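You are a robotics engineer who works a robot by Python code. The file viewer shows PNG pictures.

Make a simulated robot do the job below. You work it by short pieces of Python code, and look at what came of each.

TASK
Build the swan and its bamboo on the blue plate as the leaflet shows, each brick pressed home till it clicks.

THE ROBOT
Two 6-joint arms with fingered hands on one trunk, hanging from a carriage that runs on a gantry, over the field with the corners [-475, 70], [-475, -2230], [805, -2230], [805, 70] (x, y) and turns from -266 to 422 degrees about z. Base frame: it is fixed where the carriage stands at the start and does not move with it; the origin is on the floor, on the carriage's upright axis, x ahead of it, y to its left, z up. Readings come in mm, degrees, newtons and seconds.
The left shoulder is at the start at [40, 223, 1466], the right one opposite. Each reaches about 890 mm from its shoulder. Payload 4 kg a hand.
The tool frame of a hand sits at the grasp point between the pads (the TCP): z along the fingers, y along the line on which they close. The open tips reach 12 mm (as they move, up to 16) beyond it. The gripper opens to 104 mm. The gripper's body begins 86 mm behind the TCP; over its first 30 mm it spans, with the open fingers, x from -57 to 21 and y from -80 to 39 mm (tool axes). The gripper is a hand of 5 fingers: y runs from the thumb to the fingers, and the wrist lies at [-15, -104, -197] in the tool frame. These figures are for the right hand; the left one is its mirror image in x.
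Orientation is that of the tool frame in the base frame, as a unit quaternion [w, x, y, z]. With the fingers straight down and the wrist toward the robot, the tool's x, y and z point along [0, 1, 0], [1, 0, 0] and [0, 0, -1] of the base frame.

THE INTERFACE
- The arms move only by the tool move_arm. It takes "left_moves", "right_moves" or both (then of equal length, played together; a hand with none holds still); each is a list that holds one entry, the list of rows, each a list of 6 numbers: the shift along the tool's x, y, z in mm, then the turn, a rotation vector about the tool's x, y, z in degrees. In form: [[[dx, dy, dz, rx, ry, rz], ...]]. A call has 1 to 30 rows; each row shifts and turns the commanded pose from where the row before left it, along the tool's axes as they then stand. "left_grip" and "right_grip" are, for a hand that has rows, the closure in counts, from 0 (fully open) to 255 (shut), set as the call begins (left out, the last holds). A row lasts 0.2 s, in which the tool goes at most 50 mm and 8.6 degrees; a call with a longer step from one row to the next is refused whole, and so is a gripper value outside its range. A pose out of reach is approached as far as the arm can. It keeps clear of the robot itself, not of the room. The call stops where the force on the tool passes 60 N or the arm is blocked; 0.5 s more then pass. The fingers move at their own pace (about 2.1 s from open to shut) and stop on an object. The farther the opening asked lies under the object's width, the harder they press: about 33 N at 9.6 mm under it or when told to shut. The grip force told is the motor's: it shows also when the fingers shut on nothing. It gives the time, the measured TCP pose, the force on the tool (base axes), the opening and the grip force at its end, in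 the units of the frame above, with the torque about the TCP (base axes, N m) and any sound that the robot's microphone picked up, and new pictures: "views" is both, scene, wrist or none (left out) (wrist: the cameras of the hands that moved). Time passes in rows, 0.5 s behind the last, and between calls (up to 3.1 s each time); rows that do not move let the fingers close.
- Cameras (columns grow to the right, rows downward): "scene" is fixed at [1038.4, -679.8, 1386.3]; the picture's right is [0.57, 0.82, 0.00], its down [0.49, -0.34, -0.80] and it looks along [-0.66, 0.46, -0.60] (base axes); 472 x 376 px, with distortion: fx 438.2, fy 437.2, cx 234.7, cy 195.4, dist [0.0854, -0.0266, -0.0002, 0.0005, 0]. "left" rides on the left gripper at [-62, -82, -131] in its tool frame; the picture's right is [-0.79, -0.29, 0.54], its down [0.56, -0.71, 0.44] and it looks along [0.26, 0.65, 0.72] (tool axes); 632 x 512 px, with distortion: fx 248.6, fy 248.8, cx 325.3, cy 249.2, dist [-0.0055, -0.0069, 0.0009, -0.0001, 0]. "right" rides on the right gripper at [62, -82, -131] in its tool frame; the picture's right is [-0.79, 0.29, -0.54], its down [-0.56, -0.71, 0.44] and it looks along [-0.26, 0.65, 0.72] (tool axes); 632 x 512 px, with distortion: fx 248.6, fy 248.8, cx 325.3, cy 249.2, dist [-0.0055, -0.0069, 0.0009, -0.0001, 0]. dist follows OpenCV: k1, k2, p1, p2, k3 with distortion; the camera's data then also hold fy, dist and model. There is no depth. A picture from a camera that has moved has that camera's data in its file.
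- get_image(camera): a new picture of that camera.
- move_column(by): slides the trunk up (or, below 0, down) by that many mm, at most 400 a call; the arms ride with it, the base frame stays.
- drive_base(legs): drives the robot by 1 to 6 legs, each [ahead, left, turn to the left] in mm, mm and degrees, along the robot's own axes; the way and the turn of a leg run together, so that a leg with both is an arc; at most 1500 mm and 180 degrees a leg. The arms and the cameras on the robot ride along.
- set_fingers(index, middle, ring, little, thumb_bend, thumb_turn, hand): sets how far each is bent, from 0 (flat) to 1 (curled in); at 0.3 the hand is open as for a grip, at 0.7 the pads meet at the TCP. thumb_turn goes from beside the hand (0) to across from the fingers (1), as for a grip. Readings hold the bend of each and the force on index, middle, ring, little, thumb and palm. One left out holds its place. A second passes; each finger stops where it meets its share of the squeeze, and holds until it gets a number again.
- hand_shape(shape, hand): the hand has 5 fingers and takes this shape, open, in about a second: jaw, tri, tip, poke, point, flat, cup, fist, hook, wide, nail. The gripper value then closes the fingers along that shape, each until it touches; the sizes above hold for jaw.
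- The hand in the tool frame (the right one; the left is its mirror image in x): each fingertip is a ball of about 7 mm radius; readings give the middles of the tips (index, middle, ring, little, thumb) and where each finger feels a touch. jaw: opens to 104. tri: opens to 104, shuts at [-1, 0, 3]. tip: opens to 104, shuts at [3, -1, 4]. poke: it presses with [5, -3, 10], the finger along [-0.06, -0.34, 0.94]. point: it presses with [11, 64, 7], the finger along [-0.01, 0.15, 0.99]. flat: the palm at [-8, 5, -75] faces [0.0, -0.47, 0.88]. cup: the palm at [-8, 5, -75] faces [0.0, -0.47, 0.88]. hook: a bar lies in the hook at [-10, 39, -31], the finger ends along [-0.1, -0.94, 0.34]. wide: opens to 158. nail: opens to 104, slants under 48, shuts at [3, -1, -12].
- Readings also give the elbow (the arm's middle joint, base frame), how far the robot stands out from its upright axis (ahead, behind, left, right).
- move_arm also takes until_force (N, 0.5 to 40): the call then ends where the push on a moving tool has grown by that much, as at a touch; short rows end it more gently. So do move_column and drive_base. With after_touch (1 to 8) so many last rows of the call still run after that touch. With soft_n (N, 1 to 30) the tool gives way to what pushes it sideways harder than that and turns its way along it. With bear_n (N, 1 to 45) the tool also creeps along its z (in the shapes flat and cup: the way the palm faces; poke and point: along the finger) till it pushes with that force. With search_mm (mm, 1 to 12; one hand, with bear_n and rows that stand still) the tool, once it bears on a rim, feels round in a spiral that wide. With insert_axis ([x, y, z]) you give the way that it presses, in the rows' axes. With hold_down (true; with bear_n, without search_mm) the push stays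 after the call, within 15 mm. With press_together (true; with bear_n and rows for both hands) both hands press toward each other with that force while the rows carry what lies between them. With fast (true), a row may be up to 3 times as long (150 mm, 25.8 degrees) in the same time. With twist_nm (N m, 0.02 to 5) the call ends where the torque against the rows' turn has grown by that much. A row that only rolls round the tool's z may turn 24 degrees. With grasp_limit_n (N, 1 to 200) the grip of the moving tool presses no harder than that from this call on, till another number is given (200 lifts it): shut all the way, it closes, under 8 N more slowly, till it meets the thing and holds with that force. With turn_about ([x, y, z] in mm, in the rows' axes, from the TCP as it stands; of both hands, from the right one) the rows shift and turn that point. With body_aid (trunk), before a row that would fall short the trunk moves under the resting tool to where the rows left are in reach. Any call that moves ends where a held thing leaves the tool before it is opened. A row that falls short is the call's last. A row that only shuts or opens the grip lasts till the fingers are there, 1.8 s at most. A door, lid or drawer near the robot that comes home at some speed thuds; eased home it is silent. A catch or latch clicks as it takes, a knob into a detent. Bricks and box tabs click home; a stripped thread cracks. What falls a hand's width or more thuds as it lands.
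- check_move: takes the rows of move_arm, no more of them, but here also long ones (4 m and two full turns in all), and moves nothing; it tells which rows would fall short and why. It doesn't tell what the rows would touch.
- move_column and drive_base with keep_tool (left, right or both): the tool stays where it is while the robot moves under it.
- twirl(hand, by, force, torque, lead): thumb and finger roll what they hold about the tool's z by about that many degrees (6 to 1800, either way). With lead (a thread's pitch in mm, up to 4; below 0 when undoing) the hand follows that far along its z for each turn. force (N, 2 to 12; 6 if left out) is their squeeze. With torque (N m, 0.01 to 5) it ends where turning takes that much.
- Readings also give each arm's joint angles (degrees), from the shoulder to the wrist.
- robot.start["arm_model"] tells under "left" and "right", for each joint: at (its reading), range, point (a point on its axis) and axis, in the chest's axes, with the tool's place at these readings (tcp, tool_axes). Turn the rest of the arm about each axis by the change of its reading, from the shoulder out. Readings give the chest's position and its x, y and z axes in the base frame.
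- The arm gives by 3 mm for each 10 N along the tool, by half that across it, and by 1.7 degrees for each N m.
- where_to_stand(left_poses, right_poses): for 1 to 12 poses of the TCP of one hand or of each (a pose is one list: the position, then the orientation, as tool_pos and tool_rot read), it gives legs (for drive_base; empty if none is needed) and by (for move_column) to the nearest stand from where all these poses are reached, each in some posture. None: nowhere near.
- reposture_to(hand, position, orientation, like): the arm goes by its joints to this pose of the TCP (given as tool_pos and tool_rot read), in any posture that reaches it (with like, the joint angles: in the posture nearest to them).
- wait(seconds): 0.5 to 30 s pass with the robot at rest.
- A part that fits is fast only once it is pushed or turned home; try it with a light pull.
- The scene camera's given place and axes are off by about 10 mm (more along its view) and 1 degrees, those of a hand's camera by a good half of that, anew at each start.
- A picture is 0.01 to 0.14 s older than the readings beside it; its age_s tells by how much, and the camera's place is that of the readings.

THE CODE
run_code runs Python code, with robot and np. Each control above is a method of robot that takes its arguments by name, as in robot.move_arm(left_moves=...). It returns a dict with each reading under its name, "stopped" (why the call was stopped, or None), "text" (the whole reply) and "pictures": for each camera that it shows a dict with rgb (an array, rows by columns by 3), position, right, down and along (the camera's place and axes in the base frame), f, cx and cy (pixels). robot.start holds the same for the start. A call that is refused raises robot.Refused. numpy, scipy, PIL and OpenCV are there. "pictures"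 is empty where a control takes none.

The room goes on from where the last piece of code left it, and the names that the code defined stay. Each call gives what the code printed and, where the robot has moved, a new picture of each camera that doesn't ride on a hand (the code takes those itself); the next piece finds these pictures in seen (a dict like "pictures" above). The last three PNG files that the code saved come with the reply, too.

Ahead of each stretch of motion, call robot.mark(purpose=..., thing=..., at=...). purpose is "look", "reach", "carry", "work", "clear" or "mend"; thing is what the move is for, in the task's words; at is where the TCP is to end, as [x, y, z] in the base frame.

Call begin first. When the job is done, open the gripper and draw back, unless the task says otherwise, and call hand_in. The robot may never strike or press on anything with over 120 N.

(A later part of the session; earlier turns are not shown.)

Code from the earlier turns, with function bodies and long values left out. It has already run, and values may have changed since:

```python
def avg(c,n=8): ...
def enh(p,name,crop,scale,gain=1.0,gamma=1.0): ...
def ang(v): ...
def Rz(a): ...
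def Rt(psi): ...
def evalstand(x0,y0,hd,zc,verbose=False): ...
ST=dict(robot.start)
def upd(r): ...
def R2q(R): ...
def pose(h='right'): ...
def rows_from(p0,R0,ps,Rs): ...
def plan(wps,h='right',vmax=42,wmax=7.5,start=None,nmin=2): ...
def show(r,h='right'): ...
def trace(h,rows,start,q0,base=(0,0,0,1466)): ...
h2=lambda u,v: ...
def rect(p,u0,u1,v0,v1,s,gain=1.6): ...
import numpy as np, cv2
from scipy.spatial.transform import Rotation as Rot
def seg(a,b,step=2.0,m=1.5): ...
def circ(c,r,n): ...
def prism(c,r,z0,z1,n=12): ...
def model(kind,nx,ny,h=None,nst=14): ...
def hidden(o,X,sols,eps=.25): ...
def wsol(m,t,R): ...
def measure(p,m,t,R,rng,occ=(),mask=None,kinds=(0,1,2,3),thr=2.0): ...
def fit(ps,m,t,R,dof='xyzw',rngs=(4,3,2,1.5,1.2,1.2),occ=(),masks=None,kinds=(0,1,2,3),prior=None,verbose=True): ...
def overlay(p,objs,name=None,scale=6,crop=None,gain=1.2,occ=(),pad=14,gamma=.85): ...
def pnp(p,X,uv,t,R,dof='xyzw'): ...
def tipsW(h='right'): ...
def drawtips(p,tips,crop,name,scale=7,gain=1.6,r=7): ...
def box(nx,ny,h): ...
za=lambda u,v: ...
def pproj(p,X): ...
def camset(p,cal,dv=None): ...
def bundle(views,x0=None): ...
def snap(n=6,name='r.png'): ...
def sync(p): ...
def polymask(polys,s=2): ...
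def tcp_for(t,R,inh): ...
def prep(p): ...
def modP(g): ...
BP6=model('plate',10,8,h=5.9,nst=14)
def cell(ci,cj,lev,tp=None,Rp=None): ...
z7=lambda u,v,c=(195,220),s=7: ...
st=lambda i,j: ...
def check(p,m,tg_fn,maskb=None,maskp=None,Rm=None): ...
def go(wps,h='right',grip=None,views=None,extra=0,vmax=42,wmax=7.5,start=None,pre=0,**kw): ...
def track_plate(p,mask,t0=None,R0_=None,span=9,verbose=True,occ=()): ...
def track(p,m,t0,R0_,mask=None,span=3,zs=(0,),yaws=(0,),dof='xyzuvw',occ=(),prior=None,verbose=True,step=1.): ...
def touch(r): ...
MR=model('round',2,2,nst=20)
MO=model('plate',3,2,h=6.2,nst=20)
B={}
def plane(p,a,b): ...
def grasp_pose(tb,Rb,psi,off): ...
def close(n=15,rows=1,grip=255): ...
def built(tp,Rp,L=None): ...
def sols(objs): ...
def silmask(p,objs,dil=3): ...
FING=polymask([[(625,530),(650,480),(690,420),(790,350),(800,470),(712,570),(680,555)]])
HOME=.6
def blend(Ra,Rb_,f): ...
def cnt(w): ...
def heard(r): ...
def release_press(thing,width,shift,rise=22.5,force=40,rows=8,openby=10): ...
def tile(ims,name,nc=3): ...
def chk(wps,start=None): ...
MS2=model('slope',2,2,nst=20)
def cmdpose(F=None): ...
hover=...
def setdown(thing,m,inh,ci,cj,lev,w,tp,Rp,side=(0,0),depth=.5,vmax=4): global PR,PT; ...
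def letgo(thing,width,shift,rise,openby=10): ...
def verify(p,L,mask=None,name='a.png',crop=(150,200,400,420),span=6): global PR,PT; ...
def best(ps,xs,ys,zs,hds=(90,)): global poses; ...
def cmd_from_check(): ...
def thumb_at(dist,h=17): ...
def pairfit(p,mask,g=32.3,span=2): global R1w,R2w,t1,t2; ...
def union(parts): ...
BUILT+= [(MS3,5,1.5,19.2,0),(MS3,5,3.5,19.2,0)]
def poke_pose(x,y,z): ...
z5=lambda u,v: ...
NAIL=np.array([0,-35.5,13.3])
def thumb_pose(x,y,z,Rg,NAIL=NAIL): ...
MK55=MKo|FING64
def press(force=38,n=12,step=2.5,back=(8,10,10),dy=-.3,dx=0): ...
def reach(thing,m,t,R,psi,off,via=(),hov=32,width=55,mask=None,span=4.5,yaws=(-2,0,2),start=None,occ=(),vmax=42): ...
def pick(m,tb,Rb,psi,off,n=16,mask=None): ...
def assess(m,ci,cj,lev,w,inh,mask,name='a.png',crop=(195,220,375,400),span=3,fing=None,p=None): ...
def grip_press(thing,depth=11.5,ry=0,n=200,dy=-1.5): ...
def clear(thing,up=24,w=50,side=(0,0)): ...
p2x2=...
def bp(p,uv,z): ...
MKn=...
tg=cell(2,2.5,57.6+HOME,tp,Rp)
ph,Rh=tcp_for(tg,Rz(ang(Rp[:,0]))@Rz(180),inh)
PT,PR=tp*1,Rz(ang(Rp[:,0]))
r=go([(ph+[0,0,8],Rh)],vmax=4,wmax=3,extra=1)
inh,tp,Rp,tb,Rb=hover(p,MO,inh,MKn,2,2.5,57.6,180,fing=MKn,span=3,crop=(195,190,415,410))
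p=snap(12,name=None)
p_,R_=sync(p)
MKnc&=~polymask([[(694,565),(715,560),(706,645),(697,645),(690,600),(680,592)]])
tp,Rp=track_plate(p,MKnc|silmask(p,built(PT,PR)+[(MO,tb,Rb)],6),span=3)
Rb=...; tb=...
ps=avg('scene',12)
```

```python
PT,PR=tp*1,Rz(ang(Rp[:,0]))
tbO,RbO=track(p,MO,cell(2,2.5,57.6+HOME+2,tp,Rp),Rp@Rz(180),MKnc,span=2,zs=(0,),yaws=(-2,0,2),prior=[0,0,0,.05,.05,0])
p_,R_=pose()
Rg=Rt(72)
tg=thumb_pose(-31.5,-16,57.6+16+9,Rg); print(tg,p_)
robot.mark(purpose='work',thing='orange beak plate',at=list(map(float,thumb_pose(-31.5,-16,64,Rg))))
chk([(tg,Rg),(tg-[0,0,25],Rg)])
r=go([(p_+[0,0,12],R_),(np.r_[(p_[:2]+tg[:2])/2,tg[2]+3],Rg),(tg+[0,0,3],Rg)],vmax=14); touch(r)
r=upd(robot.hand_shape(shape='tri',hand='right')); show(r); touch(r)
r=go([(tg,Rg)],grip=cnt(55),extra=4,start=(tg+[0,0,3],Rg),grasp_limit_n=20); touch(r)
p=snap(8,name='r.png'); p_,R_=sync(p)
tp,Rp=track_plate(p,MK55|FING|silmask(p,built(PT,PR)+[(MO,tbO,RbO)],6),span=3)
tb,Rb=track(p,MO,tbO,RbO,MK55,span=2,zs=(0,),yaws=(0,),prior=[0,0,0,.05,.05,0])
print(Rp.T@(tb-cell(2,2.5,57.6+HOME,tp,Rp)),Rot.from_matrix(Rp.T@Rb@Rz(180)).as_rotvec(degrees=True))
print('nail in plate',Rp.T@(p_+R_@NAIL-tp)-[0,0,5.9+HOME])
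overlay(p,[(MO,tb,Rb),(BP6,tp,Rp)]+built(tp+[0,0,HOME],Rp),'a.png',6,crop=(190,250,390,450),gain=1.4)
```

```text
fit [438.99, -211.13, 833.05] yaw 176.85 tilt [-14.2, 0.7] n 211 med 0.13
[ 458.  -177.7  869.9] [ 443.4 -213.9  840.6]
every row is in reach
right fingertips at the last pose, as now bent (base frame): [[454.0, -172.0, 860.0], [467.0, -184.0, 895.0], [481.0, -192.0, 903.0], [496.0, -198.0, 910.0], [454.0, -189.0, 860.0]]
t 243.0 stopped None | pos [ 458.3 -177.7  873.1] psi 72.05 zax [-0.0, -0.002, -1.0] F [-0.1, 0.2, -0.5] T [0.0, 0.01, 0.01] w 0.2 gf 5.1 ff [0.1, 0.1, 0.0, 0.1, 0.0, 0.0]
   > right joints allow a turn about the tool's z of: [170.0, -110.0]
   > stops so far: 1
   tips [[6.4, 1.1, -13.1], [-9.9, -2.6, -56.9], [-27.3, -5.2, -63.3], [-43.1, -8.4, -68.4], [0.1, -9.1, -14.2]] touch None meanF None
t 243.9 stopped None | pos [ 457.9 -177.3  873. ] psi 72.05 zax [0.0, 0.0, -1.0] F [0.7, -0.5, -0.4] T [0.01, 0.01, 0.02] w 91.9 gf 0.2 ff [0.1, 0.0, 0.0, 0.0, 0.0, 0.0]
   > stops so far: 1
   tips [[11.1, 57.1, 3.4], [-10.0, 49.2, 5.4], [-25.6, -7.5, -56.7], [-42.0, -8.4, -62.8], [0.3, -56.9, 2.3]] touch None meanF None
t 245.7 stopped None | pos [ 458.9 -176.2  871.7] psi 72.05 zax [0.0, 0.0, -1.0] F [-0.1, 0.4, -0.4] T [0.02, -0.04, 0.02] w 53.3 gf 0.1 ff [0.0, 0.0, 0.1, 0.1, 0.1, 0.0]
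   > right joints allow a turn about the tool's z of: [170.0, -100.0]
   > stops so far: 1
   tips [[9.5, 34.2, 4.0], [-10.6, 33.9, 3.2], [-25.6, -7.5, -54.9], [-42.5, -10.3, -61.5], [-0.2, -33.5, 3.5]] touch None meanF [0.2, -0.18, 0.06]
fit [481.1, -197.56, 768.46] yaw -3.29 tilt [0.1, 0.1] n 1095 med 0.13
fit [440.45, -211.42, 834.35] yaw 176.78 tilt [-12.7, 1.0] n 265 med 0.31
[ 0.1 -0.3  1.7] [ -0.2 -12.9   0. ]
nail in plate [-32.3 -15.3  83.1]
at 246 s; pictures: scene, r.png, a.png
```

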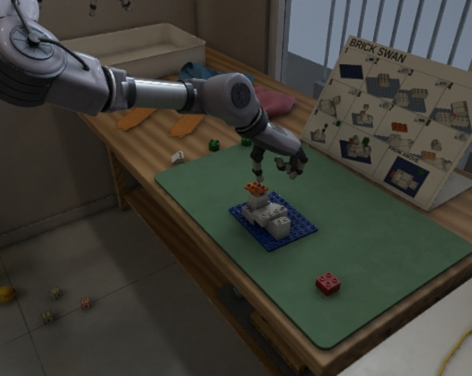

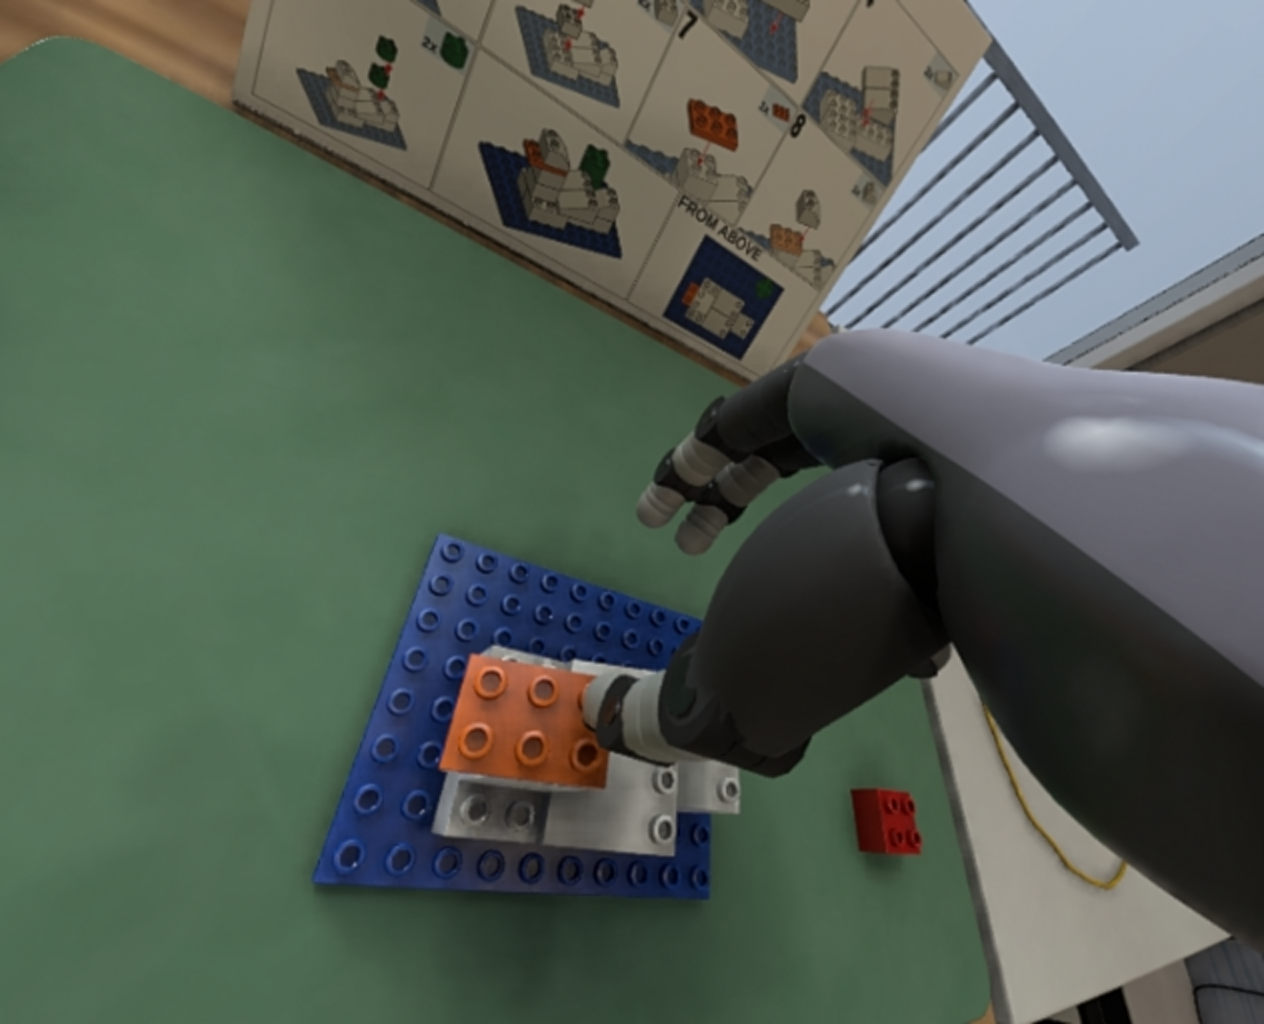

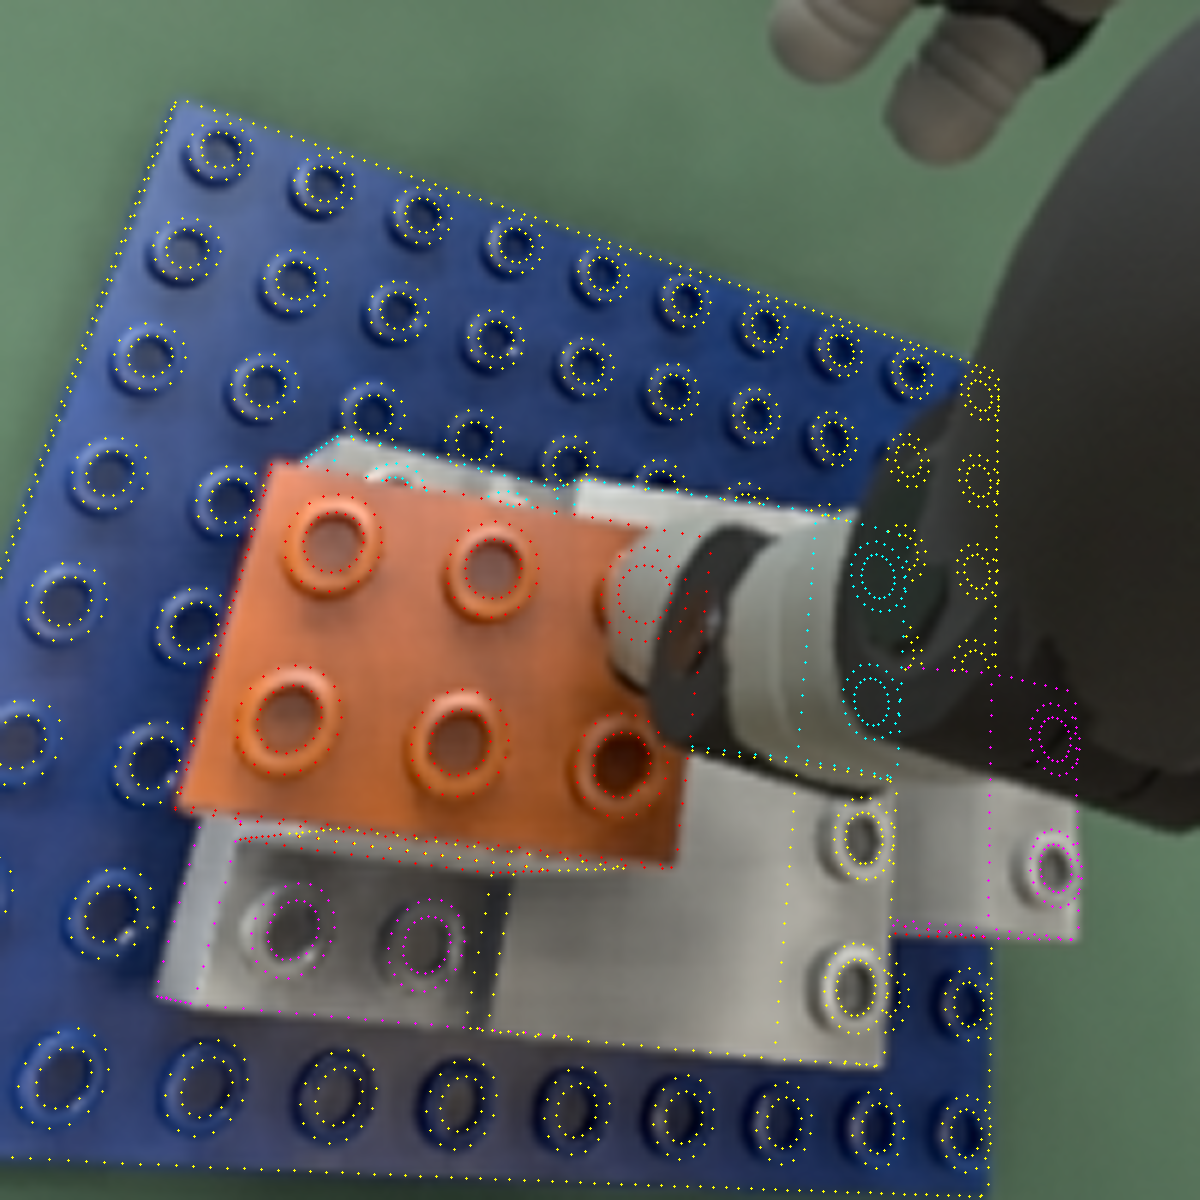

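```python
PT,PR=tp*1,Rz(ang(Rp[:,0]))
rows=[[-.4,-.7,4,0,0,0]]*2+[[0,-.1,2.5,0,0,0]]*7
r=upd(robot.move_arm(right_moves=[rows],until_force=6)); show(r); touch(r)
p=snap(8,name=None); p_,R_=sync(p)
tp,Rp=track_plate(p,MK55|FING|silmask(p,built(PT,PR)+[(MO,tb,Rb)],6),span=3)
res=[]
for tl in (0,-6,-12):
    tb_,Rb_=track(p,MO,cell(2,2.5,57.6+HOME+2,tp,Rp),Rp@Rot.from_euler('y',tl,degrees=True).as_matrix()@Rz(180),MK55,span=2,zs=(-2,0,1),yaws=(0,),prior=[0,0,0,.05,.05,0])
    print(Rp.T@(tb_-cell(2,2.5,57.6+HOME,tp,Rp)),Rot.from_matrix(Rp.T@Rb_@Rz(180)).as_rotvec(degrees=True)); res.append((tb_,Rb_))
print('nail in plate',Rp.T@(p_+R_@NAIL-tp)-[0,0,5.9+HOME])
overlay(p,[(MO,*res[0]),(BP6,tp,Rp)]+built(tp+[0,0,HOME],Rp),'a.png',6,crop=(190,250,390,450),gain=1.4)
ps=avg('scene',12); enh(ps,'s.png',(225,170,295,235),16,1.5)
```

```text
t 247.6 stopped stopped in row 7 (right hand): the force on the tool changed by as much as was asked; the commanded pose now lies on the row's line, as far along as the tool got | pos [ 459.  -179.4  859.5] psi 72.05 zax [0.002, -0.002, -1.0] F [-0.5, -0.1, 1.1] T [-0.09, 0.0, 0.02] w 56.1 gf 0.1 ff [0.1, 0.0, 0.1, 0.0, 1.6, 0.0]
   > right joints allow a turn about the tool's z of: [160.0, -100.0]
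   > stops so far: 1
   > stopped in row 7 (right hand): the force on the tool changed by as much as was asked; the commanded pose now lies on the row's line, as far along as the tool got
   tips [[9.5, 34.2, 4.0], [-10.6, 33.9, 3.2], [-25.6, -7.5, -54.9], [-42.5, -10.3, -61.5], [-0.4, -36.0, 4.2]] touch [None, None, None, None, [-4.7, -39.0, 11.8]] meanF None
fit [480.73, -197.02, 768.55] yaw -3.26 tilt [0.1, -0.0] n 1099 med 0.15
fit [440.01, -210.91, 834.04] yaw 176.62 tilt [-1.5, -2.0] n 244 med 0.15
[ 0.1 -0.2  1.4] [ 2.1 -1.5 -0.1]
fit [440.0, -210.92, 834.08] yaw 176.61 tilt [-1.6, -2.1] n 244 med 0.17
[ 0.1 -0.2  1.4] [ 2.2 -1.5 -0.1]
fit [440.0, -210.91, 834.07] yaw 176.62 tilt [-1.6, -2.1] n 244 med 0.14
[ 0.1 -0.2  1.4] [ 2.1 -1.5 -0.1]
nail in plate [-31.7 -17.4  69.9]
at 248 s; pictures: scene, a.png, s.png
```

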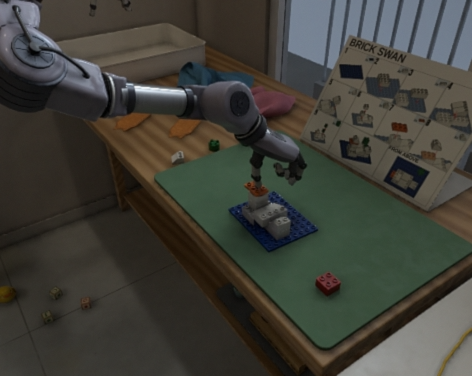

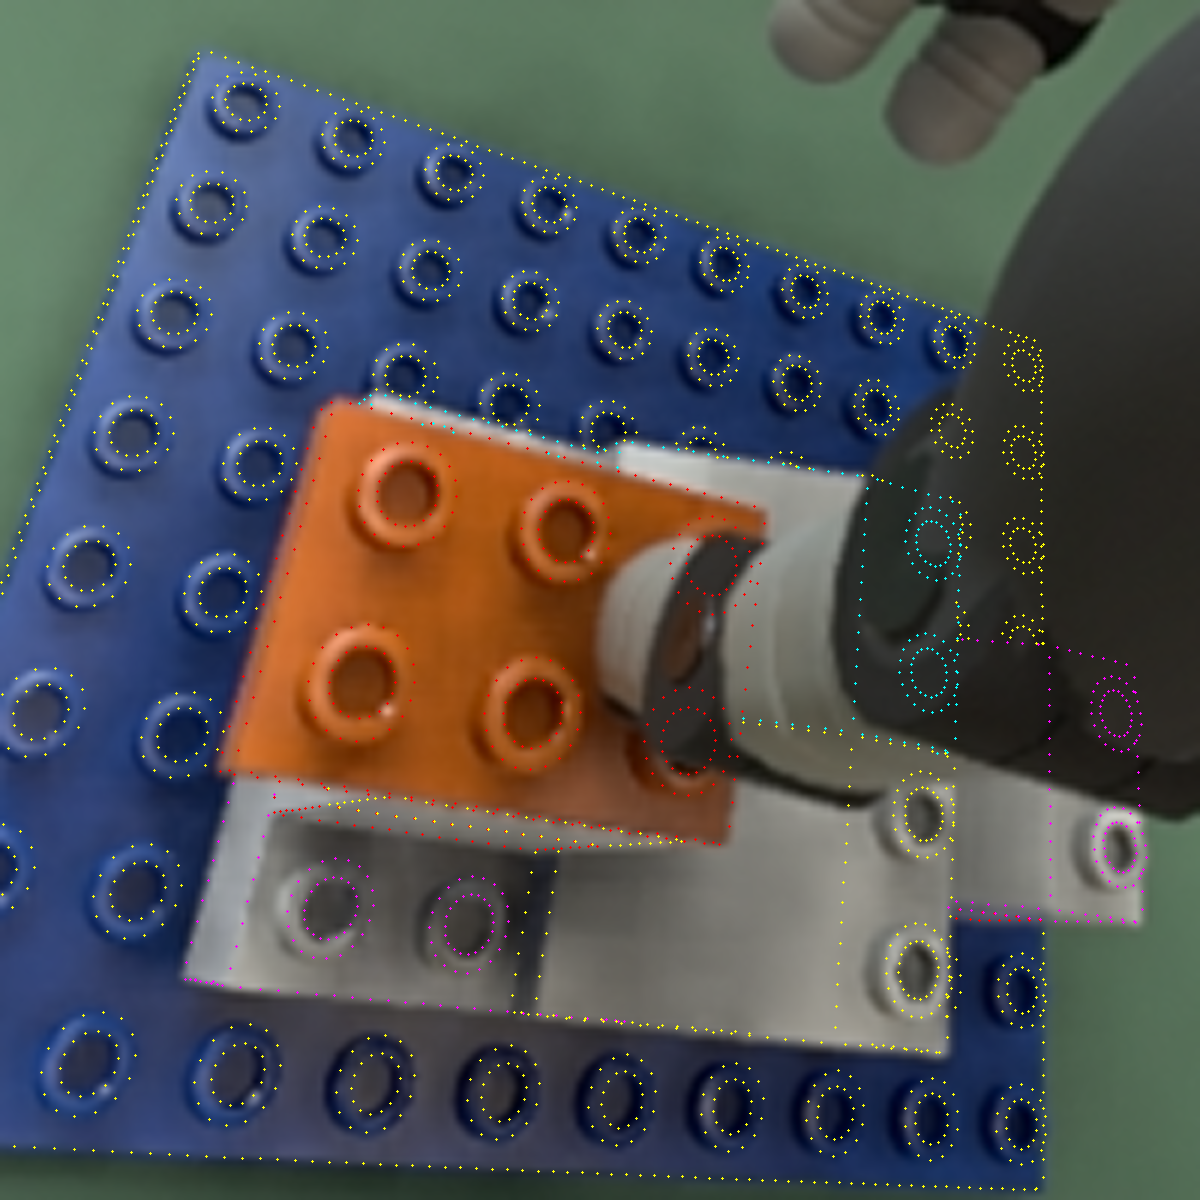

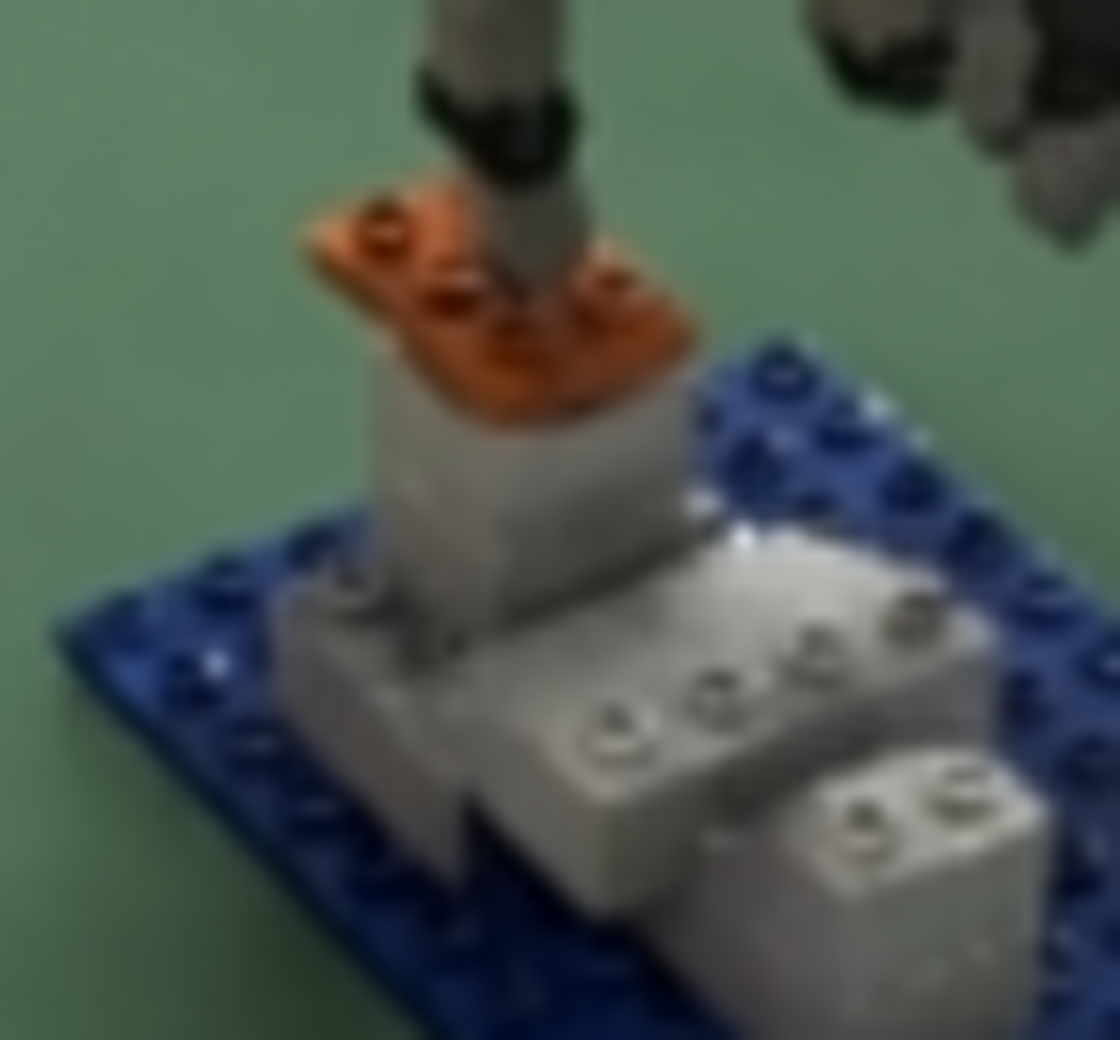

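```python
rows=[[1,1.5,1,0,0,0]]+[[0,-.2,2.5,0,0,0]]*10+[[0,0,-b,0,0,0] for b in (8,10,10)]
r=upd(robot.move_arm(right_moves=[rows],until_force=30,after_touch=3)); show(r); touch(r)
BUILT.append((MO,2,2.5,57.6,180))
p=snap(6,name=None); p_,R_=sync(p)
tp,Rp=verify(p,[-1],MK55,crop=(180,250,400,470))
```

```text
t 251.3 stopped None | pos [ 458.3 -174.3  877.9] psi 72.39 zax [-0.005, -0.021, -1.0] F [0.8, 0.3, -0.9] T [0.01, 0.0, -0.02] w 54.7 gf 0.0 ff [0.0, 0.0, 0.1, 0.0, 0.1, 0.0]
   > right joints allow a turn about the tool's z of: [170.0, -100.0]
   > a touch in row 11; it went on from row 12
   > heard: click
   > stops so far: 1
   tips [[9.5, 34.2, 4.0], [-10.6, 33.9, 3.2], [-25.6, -7.5, -54.9], [-42.5, -10.3, -61.5], [0.5, -35.0, 3.3]] touch None meanF None
fit [482.12, -197.87, 767.81] yaw -3.20 tilt [0.1, 0.2] n 1067 med 0.13
-1 brick - home [ 0.1 -0.3 -0.7] rot [-0.  -0.4 -0. ]
at 251 s; pictures: scene, a.png
```

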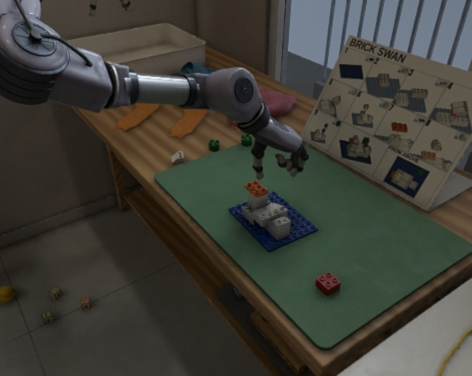

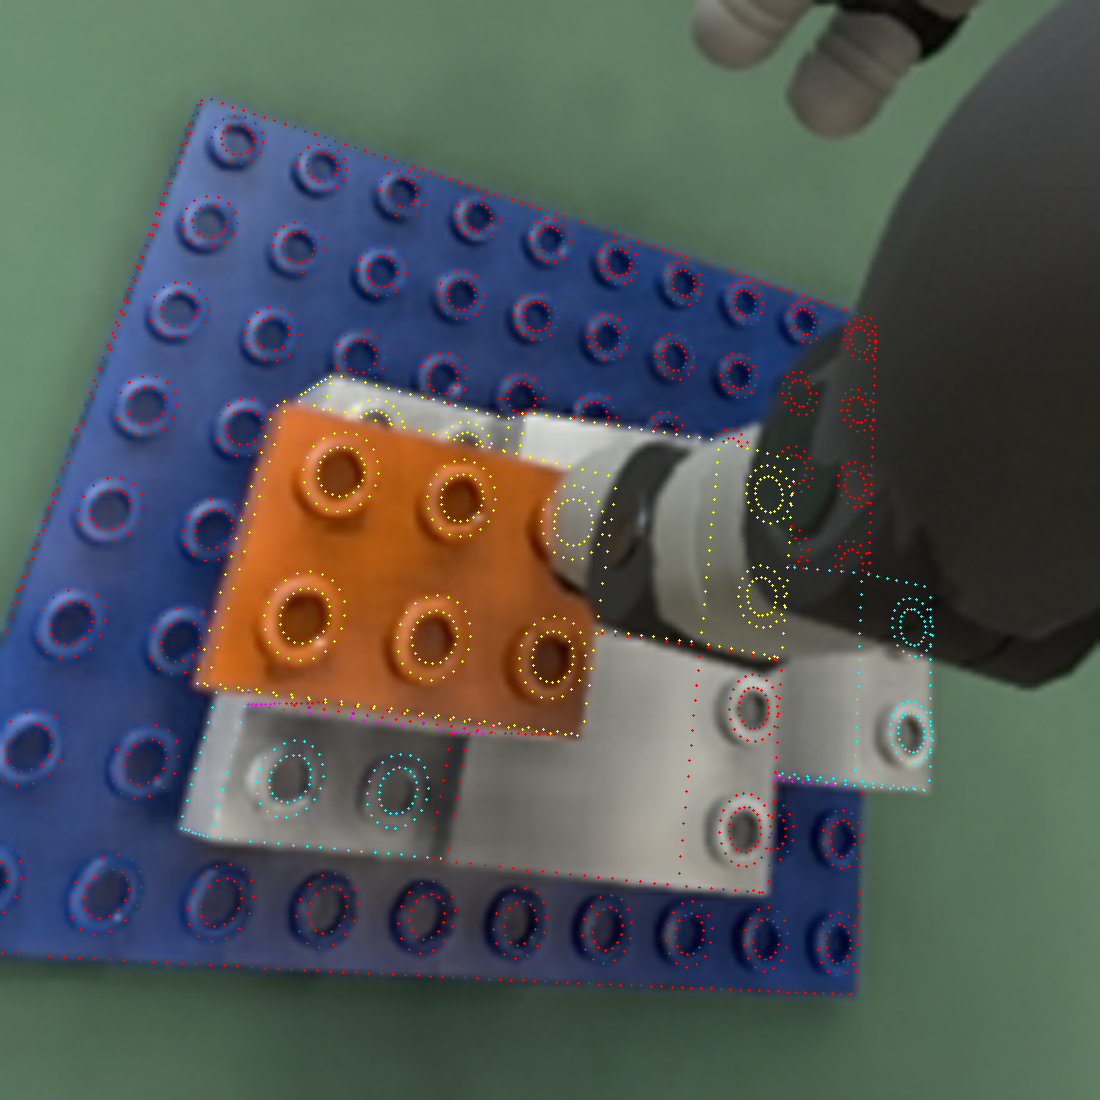

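```python
t,R=B['sA']; psiA=ang(R[:,0])-90; offA=(-4.2,-.5,15.5)
pg,Rg=grasp_pose(t,R,psiA,offA); print(pg,psiA)
chk([(np.array([380,-185,878.]),Rt(55)),(np.array([220,-220,850.]),Rt(0)),(pg+[0,0,32],Rg),(pg,Rg),(pg+[20,0,40],Rg),(np.array([380,-215,880.]),Rt(70)),(cell(2.5,2.5,64)+[-4,0,28],Rt(86.8)),(cell(2.5,2.5,64)+[-4,0,5],Rt(86.8))])
enh(p2x2,'b.png',(100,40,300,260),6,1.3)
q=dict(p2x2); 
overlay(p2x2,[(MS2,t,R)],'a.png',3,crop=(0,40,400,440),gain=1.3)
ps=avg('scene',12); enh(ps,'s.png',(140,115,280,210),9,1.5)
```

```text
[ 134.4 -236.2  772.1] -24.0714667571132
right hand would fall short: row 3, 4, 5, 6 (row 3: the arm would meet the robot's body; short by 55.0 mm and 13.0 degrees; another posture of the arm reaches the last pose; with body_aid the robot looks for a place from which the rows are in reach)
right fingertips at the last pose, as now bent (base frame): [[437.0, -176.0, 839.0], [456.0, -177.0, 839.0], [469.0, -219.0, 898.0], [485.0, -223.0, 905.0], [442.0, -246.0, 840.0]]
at 251 s; pictures: scene, b.png, a.png, s.png
```

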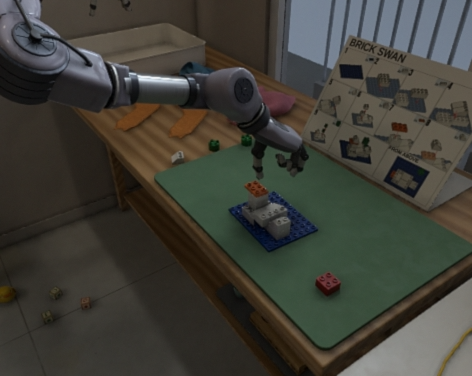

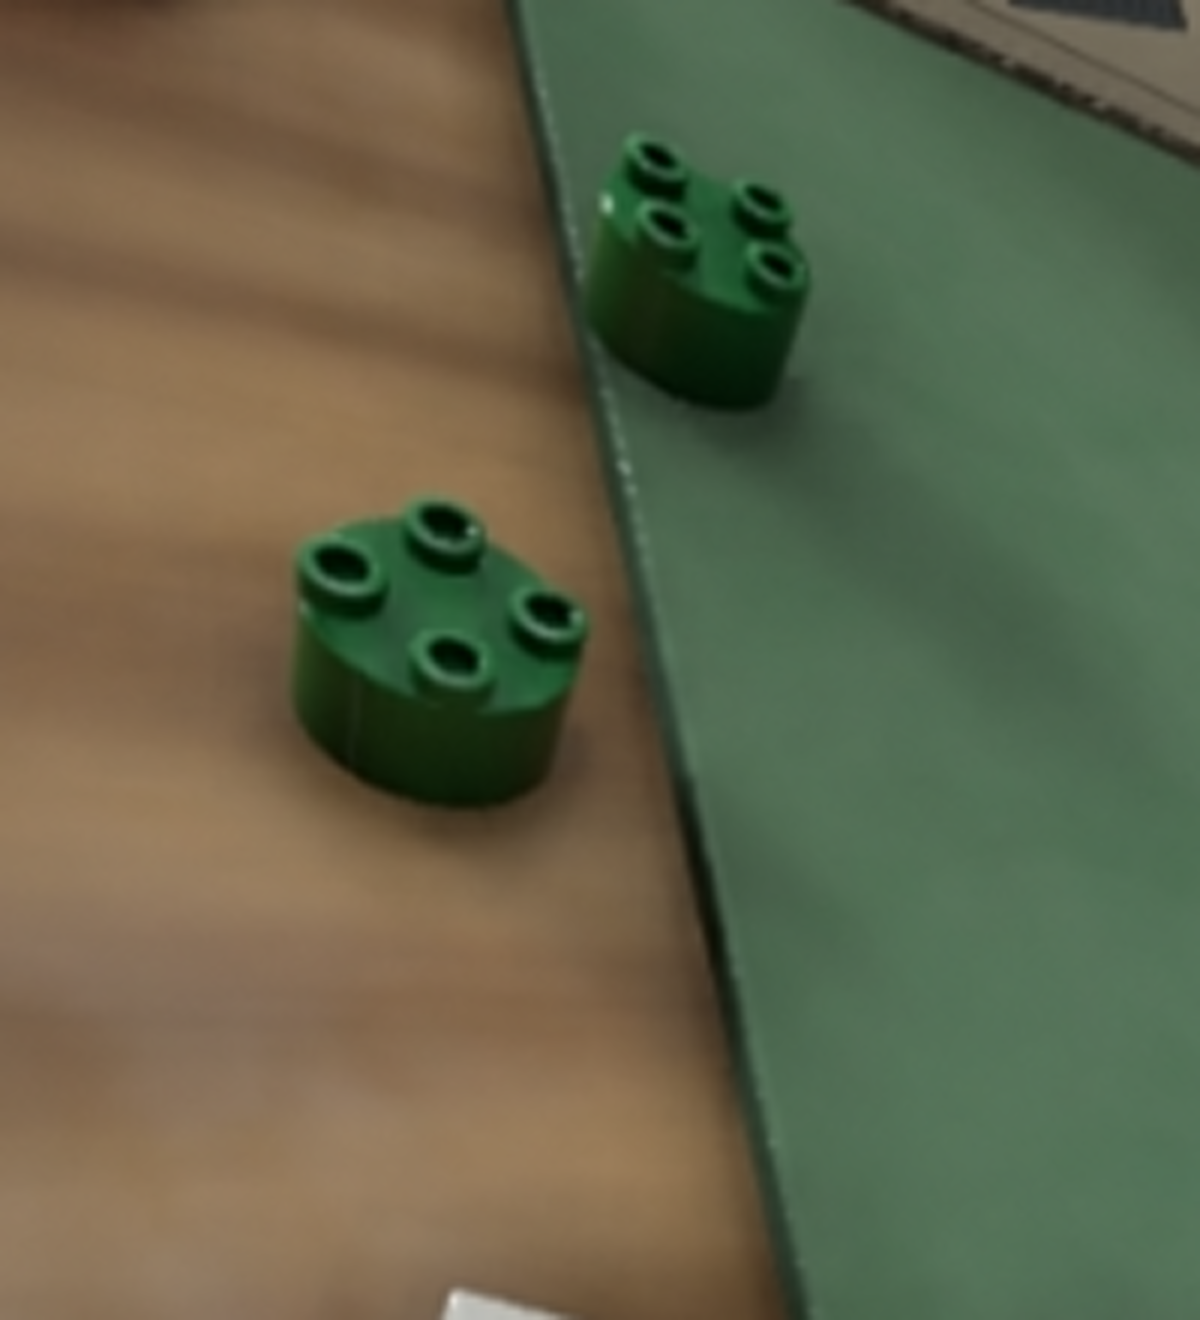

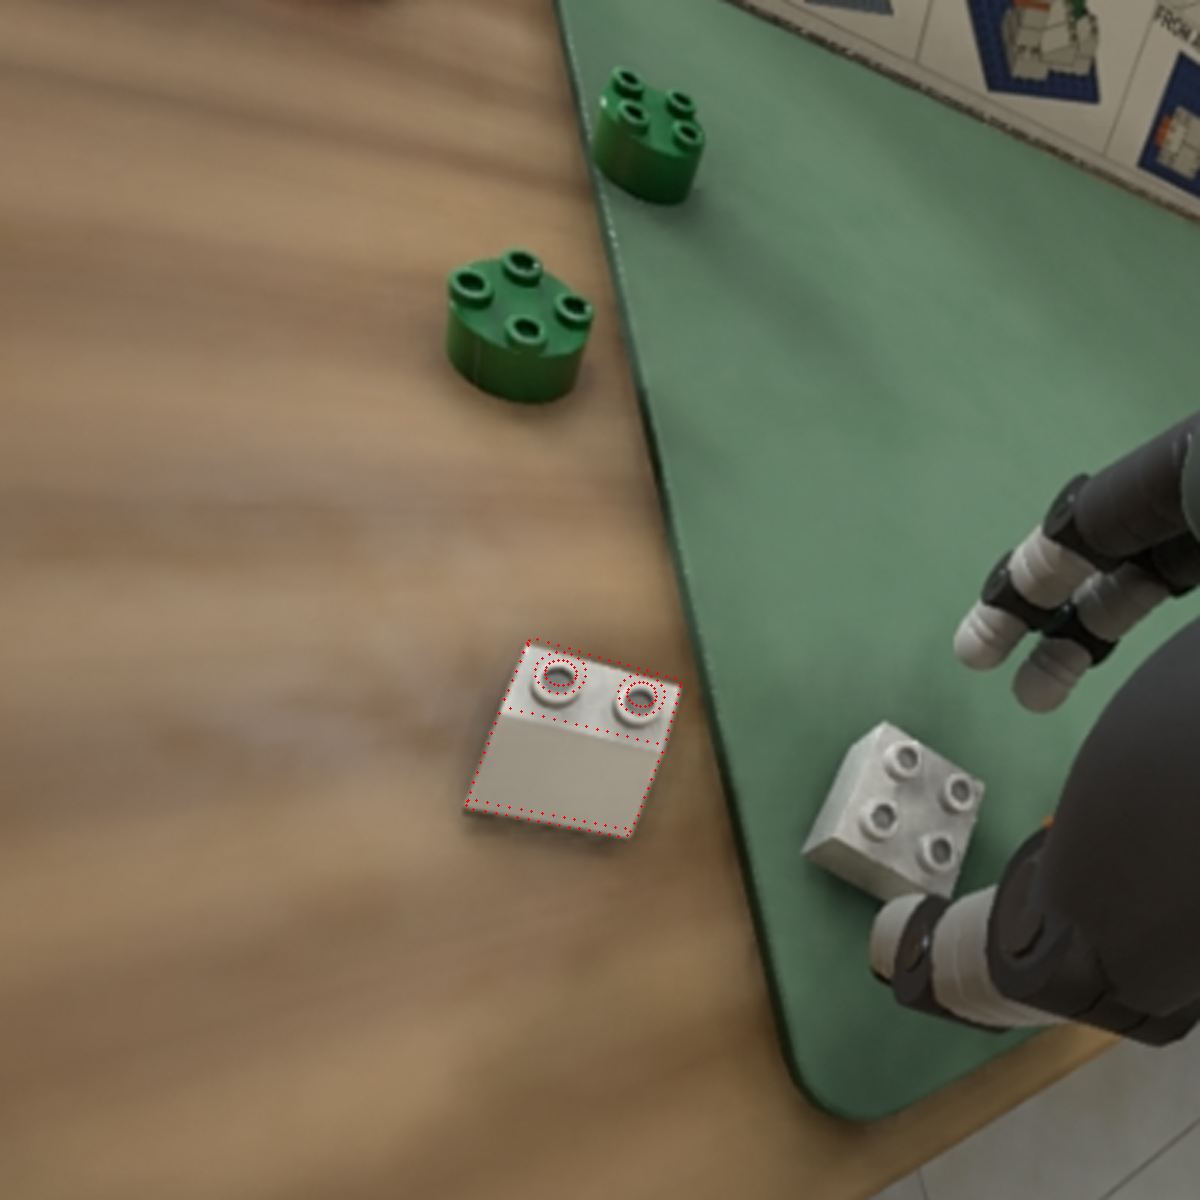

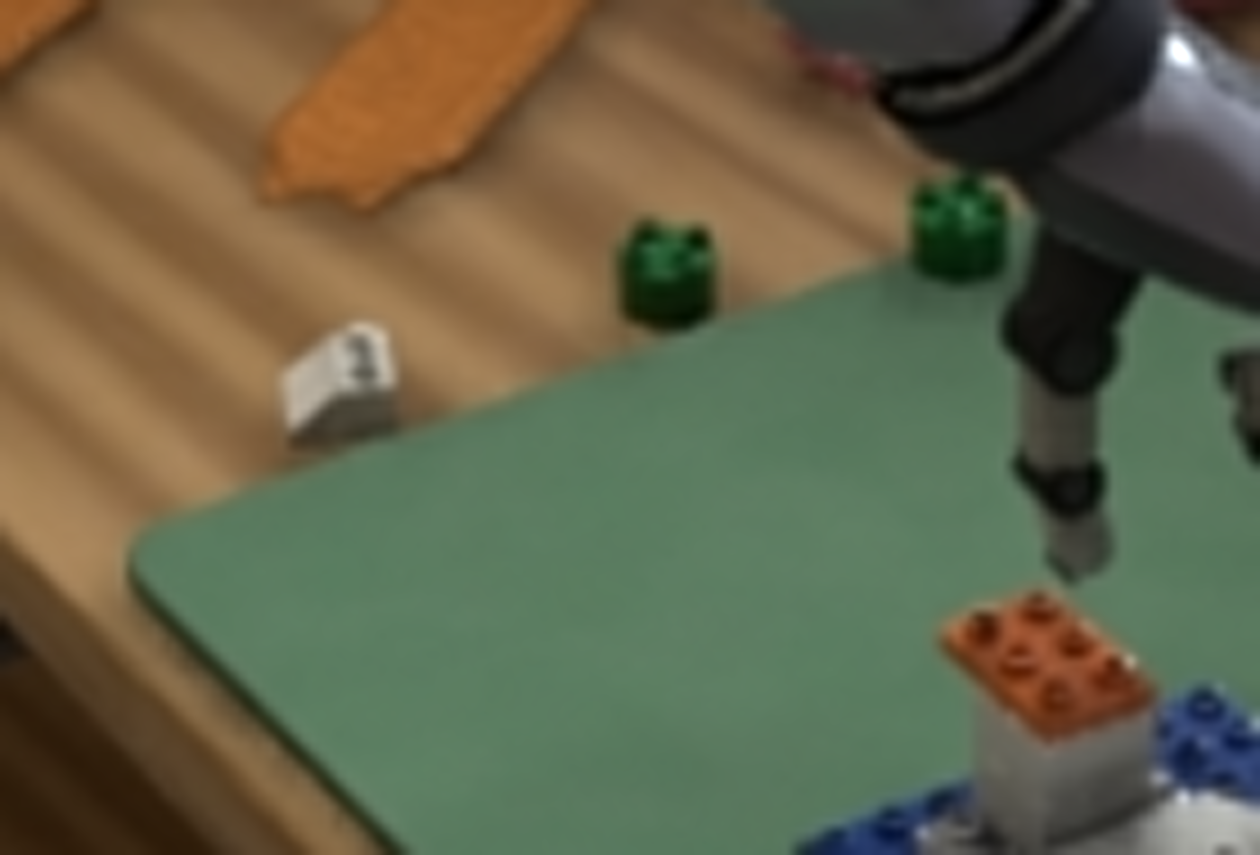

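```python
print({k:ST[k] for k in ST if any(s in k for s in ('chest','trunk','robot','stands','joint angles','elbow'))})
# greens from stud pixels in p2x2
def px(x,y): return np.array([100+x/6,40+y/6])
G={}
for nm,pts,z in (('g1',[(340,565),(443,520),(548,610),(452,657)],757),('g2',[(657,158),(762,200),(773,265),(668,222)],767)):
    S=np.array([bp(p2x2,px(*u),z+23.3) for u in pts]); c=S.mean(0); a=np.mean([(np.degrees(np.arctan2(*(s-c)[::-1]))-45)%90 for s in S]); print(nm,c,[(np.degrees(np.arctan2(*(s-c)[::-1]))-45)%90 for s in S],np.linalg.norm(S-c,axis=1))
    tb_,Rb_=track(p2x2,MR,np.r_[c,z],Rz(a),None,span=2,zs=(0,),yaws=(-4,0,4),dof='xyw'); G[nm]=(tb_,Rb_)
overlay(p2x2,[(MR,*G['g1']),(MR,*G['g2'])],'a.png',8,crop=(130,45,260,190),gain=1.4)
print([bp(p2x2,np.array([x/3,40+y/3]),767) for x,y in [(570,50),(620,280),(655,450),(700,650),(745,850),(790,1040)]])
```

```text
{'left_joint angles': [-0.9, 3.4, 0.0, 134.9, 2.6, -97.0, 2.6], 'left_elbow': [-368.9, -511.1, 1024.7], 'right_joint angles': [-21.2, 55.0, 0.0, 94.6, 33.4, -39.5, 34.0], 'right_elbow': [380.0, -573.5, 1171.8], 'trunk travel left (down, up)': [-540.0, 260.0], 'robot x, y, heading': [-122.9, -573.4, 90.3], 'stands out': [490.0, 94.0, 342.0, 651.0], 'chest position': [-125.2, -573.9, 1367.1], 'chest axes': [[-0.0052, 1.0, -0.0001], [-1.0, -0.0052, -0.0001], [-0.0001, 0.0001, 1.0]]}
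g1 [ 132.7 -126.9] [np.float64(42.96022336811362), np.float64(41.52921384881736), np.float64(41.92382783229233), np.float64(41.43130137428011)] [11.3 11.7 11.3 11.5]
fit [132.67, -126.45, 757.0] yaw 41.57 tilt [0.0, 0.0] n 193 med 0.13
g2 [176.3 -46.7] [np.float64(87.2244448536133), np.float64(86.12924355602973), np.float64(84.9673288085796), np.float64(85.34204105023727)] [11.  11.1 11.2 10.7]
fit [176.35, -45.78, 767.0] yaw 87.05 tilt [0.0, 0.0] n 199 med 0.25
[array([161.5,   6. ]), array([161.9, -99.9]), array([ 161.5, -161.5]), array([ 161.8, -221.5]), array([ 162.1, -271.6]), array([ 162.6, -312.3])]
at 251 s; pictures: a.png
```

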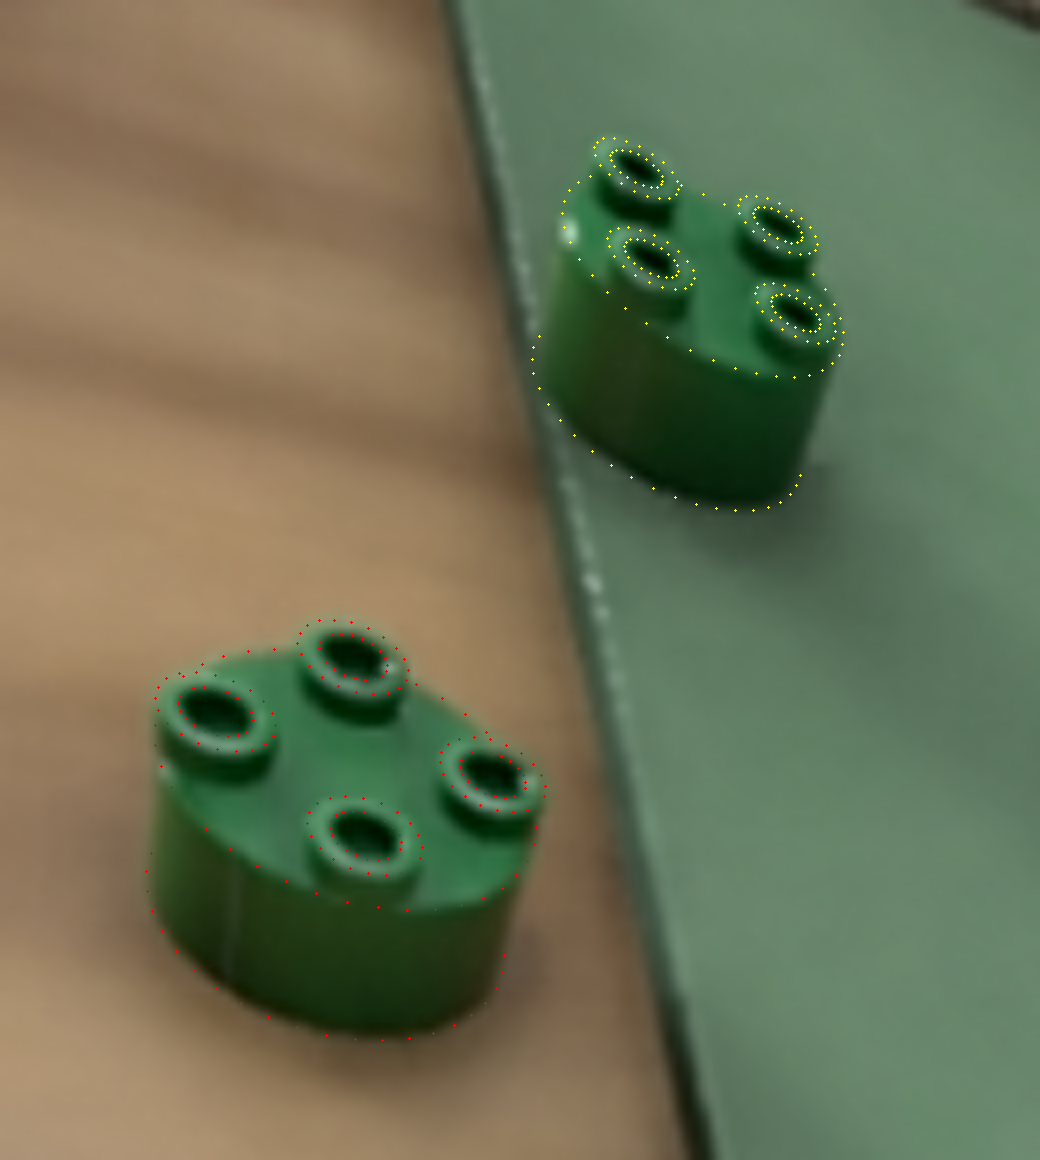

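```python
gp=cell(7.5,6.5,0); print(gp)
hp=cell(2.5,2.5,64)
base=[(134,-236,772,-24),(134,-236,806,-24),(hp[0]-4,hp[1],hp[2]+8,87),(hp[0]-4,hp[1],hp[2]+30,87)]
alts={'a':[(133,-126,775,41.6),(176,-46,785,87),(gp[0],gp[1],gp[2]+12,-3),(gp[0]+35,gp[1],gp[2]+25,-3)],
      'b':[(133,-126,775,41.6),(176,-46,785,87),(gp[0],gp[1],gp[2]+12,87),(gp[0]+35,gp[1],gp[2]+25,-3)]}
from scipy.optimize import minimize
for k,al in alts.items():
    poses=base+al
    for x0 in ([-200,-520,75,1340],[-150,-500,55,1330]):
        s=minimize(lambda v:-min(evalstand(*v),12)+max(0,v[1]+500)*.3+.002*np.hypot(v[0]+123,v[1]+573)+.02*abs(v[2]-90)+.002*abs(v[3]-1367),x0,method='Nelder-Mead',options=dict(maxfev=90,initial_simplex=np.array([x0]+[np.array(x0)+d for d in np.diag([40,30,10,30])])))
        print(k,s.x,evalstand(*s.x,verbose=True))
```

```text
[ 532.7 -152.6  773.7]
(134, -236, 772, -24) [-13.3  -3.9   0.   93.4 -37.2 -96.3 115.9] 0.0 7
(134, -236, 806, -24) [ -13.9   -4.3    0.   100.   -38.2 -101.1  112. ] 0.0 7
(np.float64(445.27530644478725), np.float64(-212.0620246309265), np.float64(845.7068184631787), 87) [-48.   81.    0.   83.3 127.2  -5.9 -43.5] 0.0 18
(np.float64(445.27530644478725), np.float64(-212.0620246309265), np.float64(867.7068184631787), 87) [-54.4  74.8   0.   77.2   8.2  11.3  70.1] 3.4 8
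(133, -126, 775, 41.6) [-13.4   1.2   0.   94.3 -31.  -59.2  60.9] 0.0 12
(176, -46, 785, 87) [ -4.8  18.6   0.   90.2  15.4 -48.5   5.4] 0.0 30
(np.float64(532.7191389885344), np.float64(-152.62191350711478), np.float64(785.7068184631787), -3) [ 12.8  38.5   0.   39.5   0.7 -52.1  84.8] 0.0 23
(np.float64(567.7191389885344), np.float64(-152.62191350711478), np.float64(798.7068184631787), -3) [ 23.1  40.    0.   23.6   0.1 -44.3  78.4] 0.0 7
a [-213.2 -506.5   91.  1359.6] 6.647588888062184
(134, -236, 772, -24) [-10.6  -6.1   0.   94.2 -40.6 -97.1 110.7] 0.0 5
(134, -236, 806, -24) [ -10.8   -6.7    0.   100.4  -41.8 -101.6  106.5] 0.0 4
(np.float64(445.27530644478725), np.float64(-212.0620246309265), np.float64(845.7068184631787), 87) [-40.9  76.6   0.   86.9  90.2 -11.7 -13.6] 0.0 25
(np.float64(445.27530644478725), np.float64(-212.0620246309265), np.float64(867.7068184631787), 87) [-49.9  92.7   0.   82.4 157.5  -8.2 -64.8] 0.0 6
(133, -126, 775, 41.6) [-10.3  -1.3   0.   95.7 -30.8 -61.   54.5] 0.0 10
(176, -46, 785, 87) [ -0.4  15.9   0.   90.7  15.5 -53.2   0.7] 0.0 27
(np.float64(532.7191389885344), np.float64(-152.62191350711478), np.float64(785.7068184631787), -3) [ 19.   36.3   0.   38.8  -2.7 -54.1  80.8] 0.0 22
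(np.float64(567.7191389885344), np.float64(-152.62191350711478), np.float64(798.7068184631787), -3) [ 30.1  37.8   0.   21.6  -4.3 -45.5  75.4] 0.0 5
a [-219.  -509.6   87.3 1340.6] 4.325204412690855
(134, -236, 772, -24) [  -5.6   -5.6    0.    87.5  -37.7 -100.6  119.2] 0.0 5
(134, -236, 806, -24) [  -6.    -6.1    0.    94.   -39.  -105.4  115.3] 0.0 5
(np.float64(445.27530644478725), np.float64(-212.0620246309265), np.float64(845.7068184631787), 87) [-49.3  71.8   0.   86.6  37.7  -3.6  40.8] 0.0 17
(np.float64(445.27530644478725), np.float64(-212.0620246309265), np.float64(867.7068184631787), 87) [-52.4  74.6   0.   79.1  -4.2   6.1  85.8] 7.9 6
(133, -126, 775, 41.6) [ -6.1  -0.7   0.   88.6 -33.9 -63.   64.3] 0.0 10
(176, -46, 785, 87) [  1.5  16.    0.   84.9  10.3 -49.9   9.5] 0.0 27
(np.float64(532.7191389885344), np.float64(-152.62191350711478), np.float64(785.7068184631787), 87) [ 20.7  51.1   0.   21.7  90.5 -43.5 -66.5] 0.0 5
(np.float64(567.7191389885344), np.float64(-152.62191350711478), np.float64(798.7068184631787), -3) [ 20.8  39.6   0.   30.   -0.2 -51.6  84. ] 0.0 13
b [-170.6 -572.1   95.7 1353.6] 4.72839443184374
(134, -236, 772, -24) [ -3.1  -6.6   0.   82.8 -38.3 -99.3 121.1] 0.0 4
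(134, -236, 806, -24) [  -3.6   -7.2    0.    89.5  -39.7 -104.1  117.1] 0.0 4
(np.float64(445.27530644478725), np.float64(-212.0620246309265), np.float64(845.7068184631787), 87) [-41.7  67.    0.   87.9  48.8 -11.3  24.6] 0.0 24
(np.float64(445.27530644478725), np.float64(-212.0620246309265), np.float64(867.7068184631787), 87) [-50.7  73.3   0.   86.6  21.   -2.7  59.3] 0.0 15
(133, -126, 775, 41.6) [ -3.6  -2.    0.   83.9 -35.9 -61.5  66.1] 0.0 9
(176, -46, 785, 87) [  4.1  13.8   0.   80.4   8.4 -48.2   9. ] 0.0 25
(np.float64(532.7191389885344), np.float64(-152.62191350711478), np.float64(785.7068184631787), 87) [ 21.5  49.3   0.   21.7  88.4 -41.6 -65.4] 1.5 3
(np.float64(567.7191389885344), np.float64(-152.62191350711478), np.float64(798.7068184631787), -3) [ 26.1  37.4   0.   21.9  -4.8 -47.9  85.1] 0.0 5
b [-157.9 -585.9   96.  1364.5] 3.2357404207424922
at 251 s; pictures: none, as the robot has not moved
```

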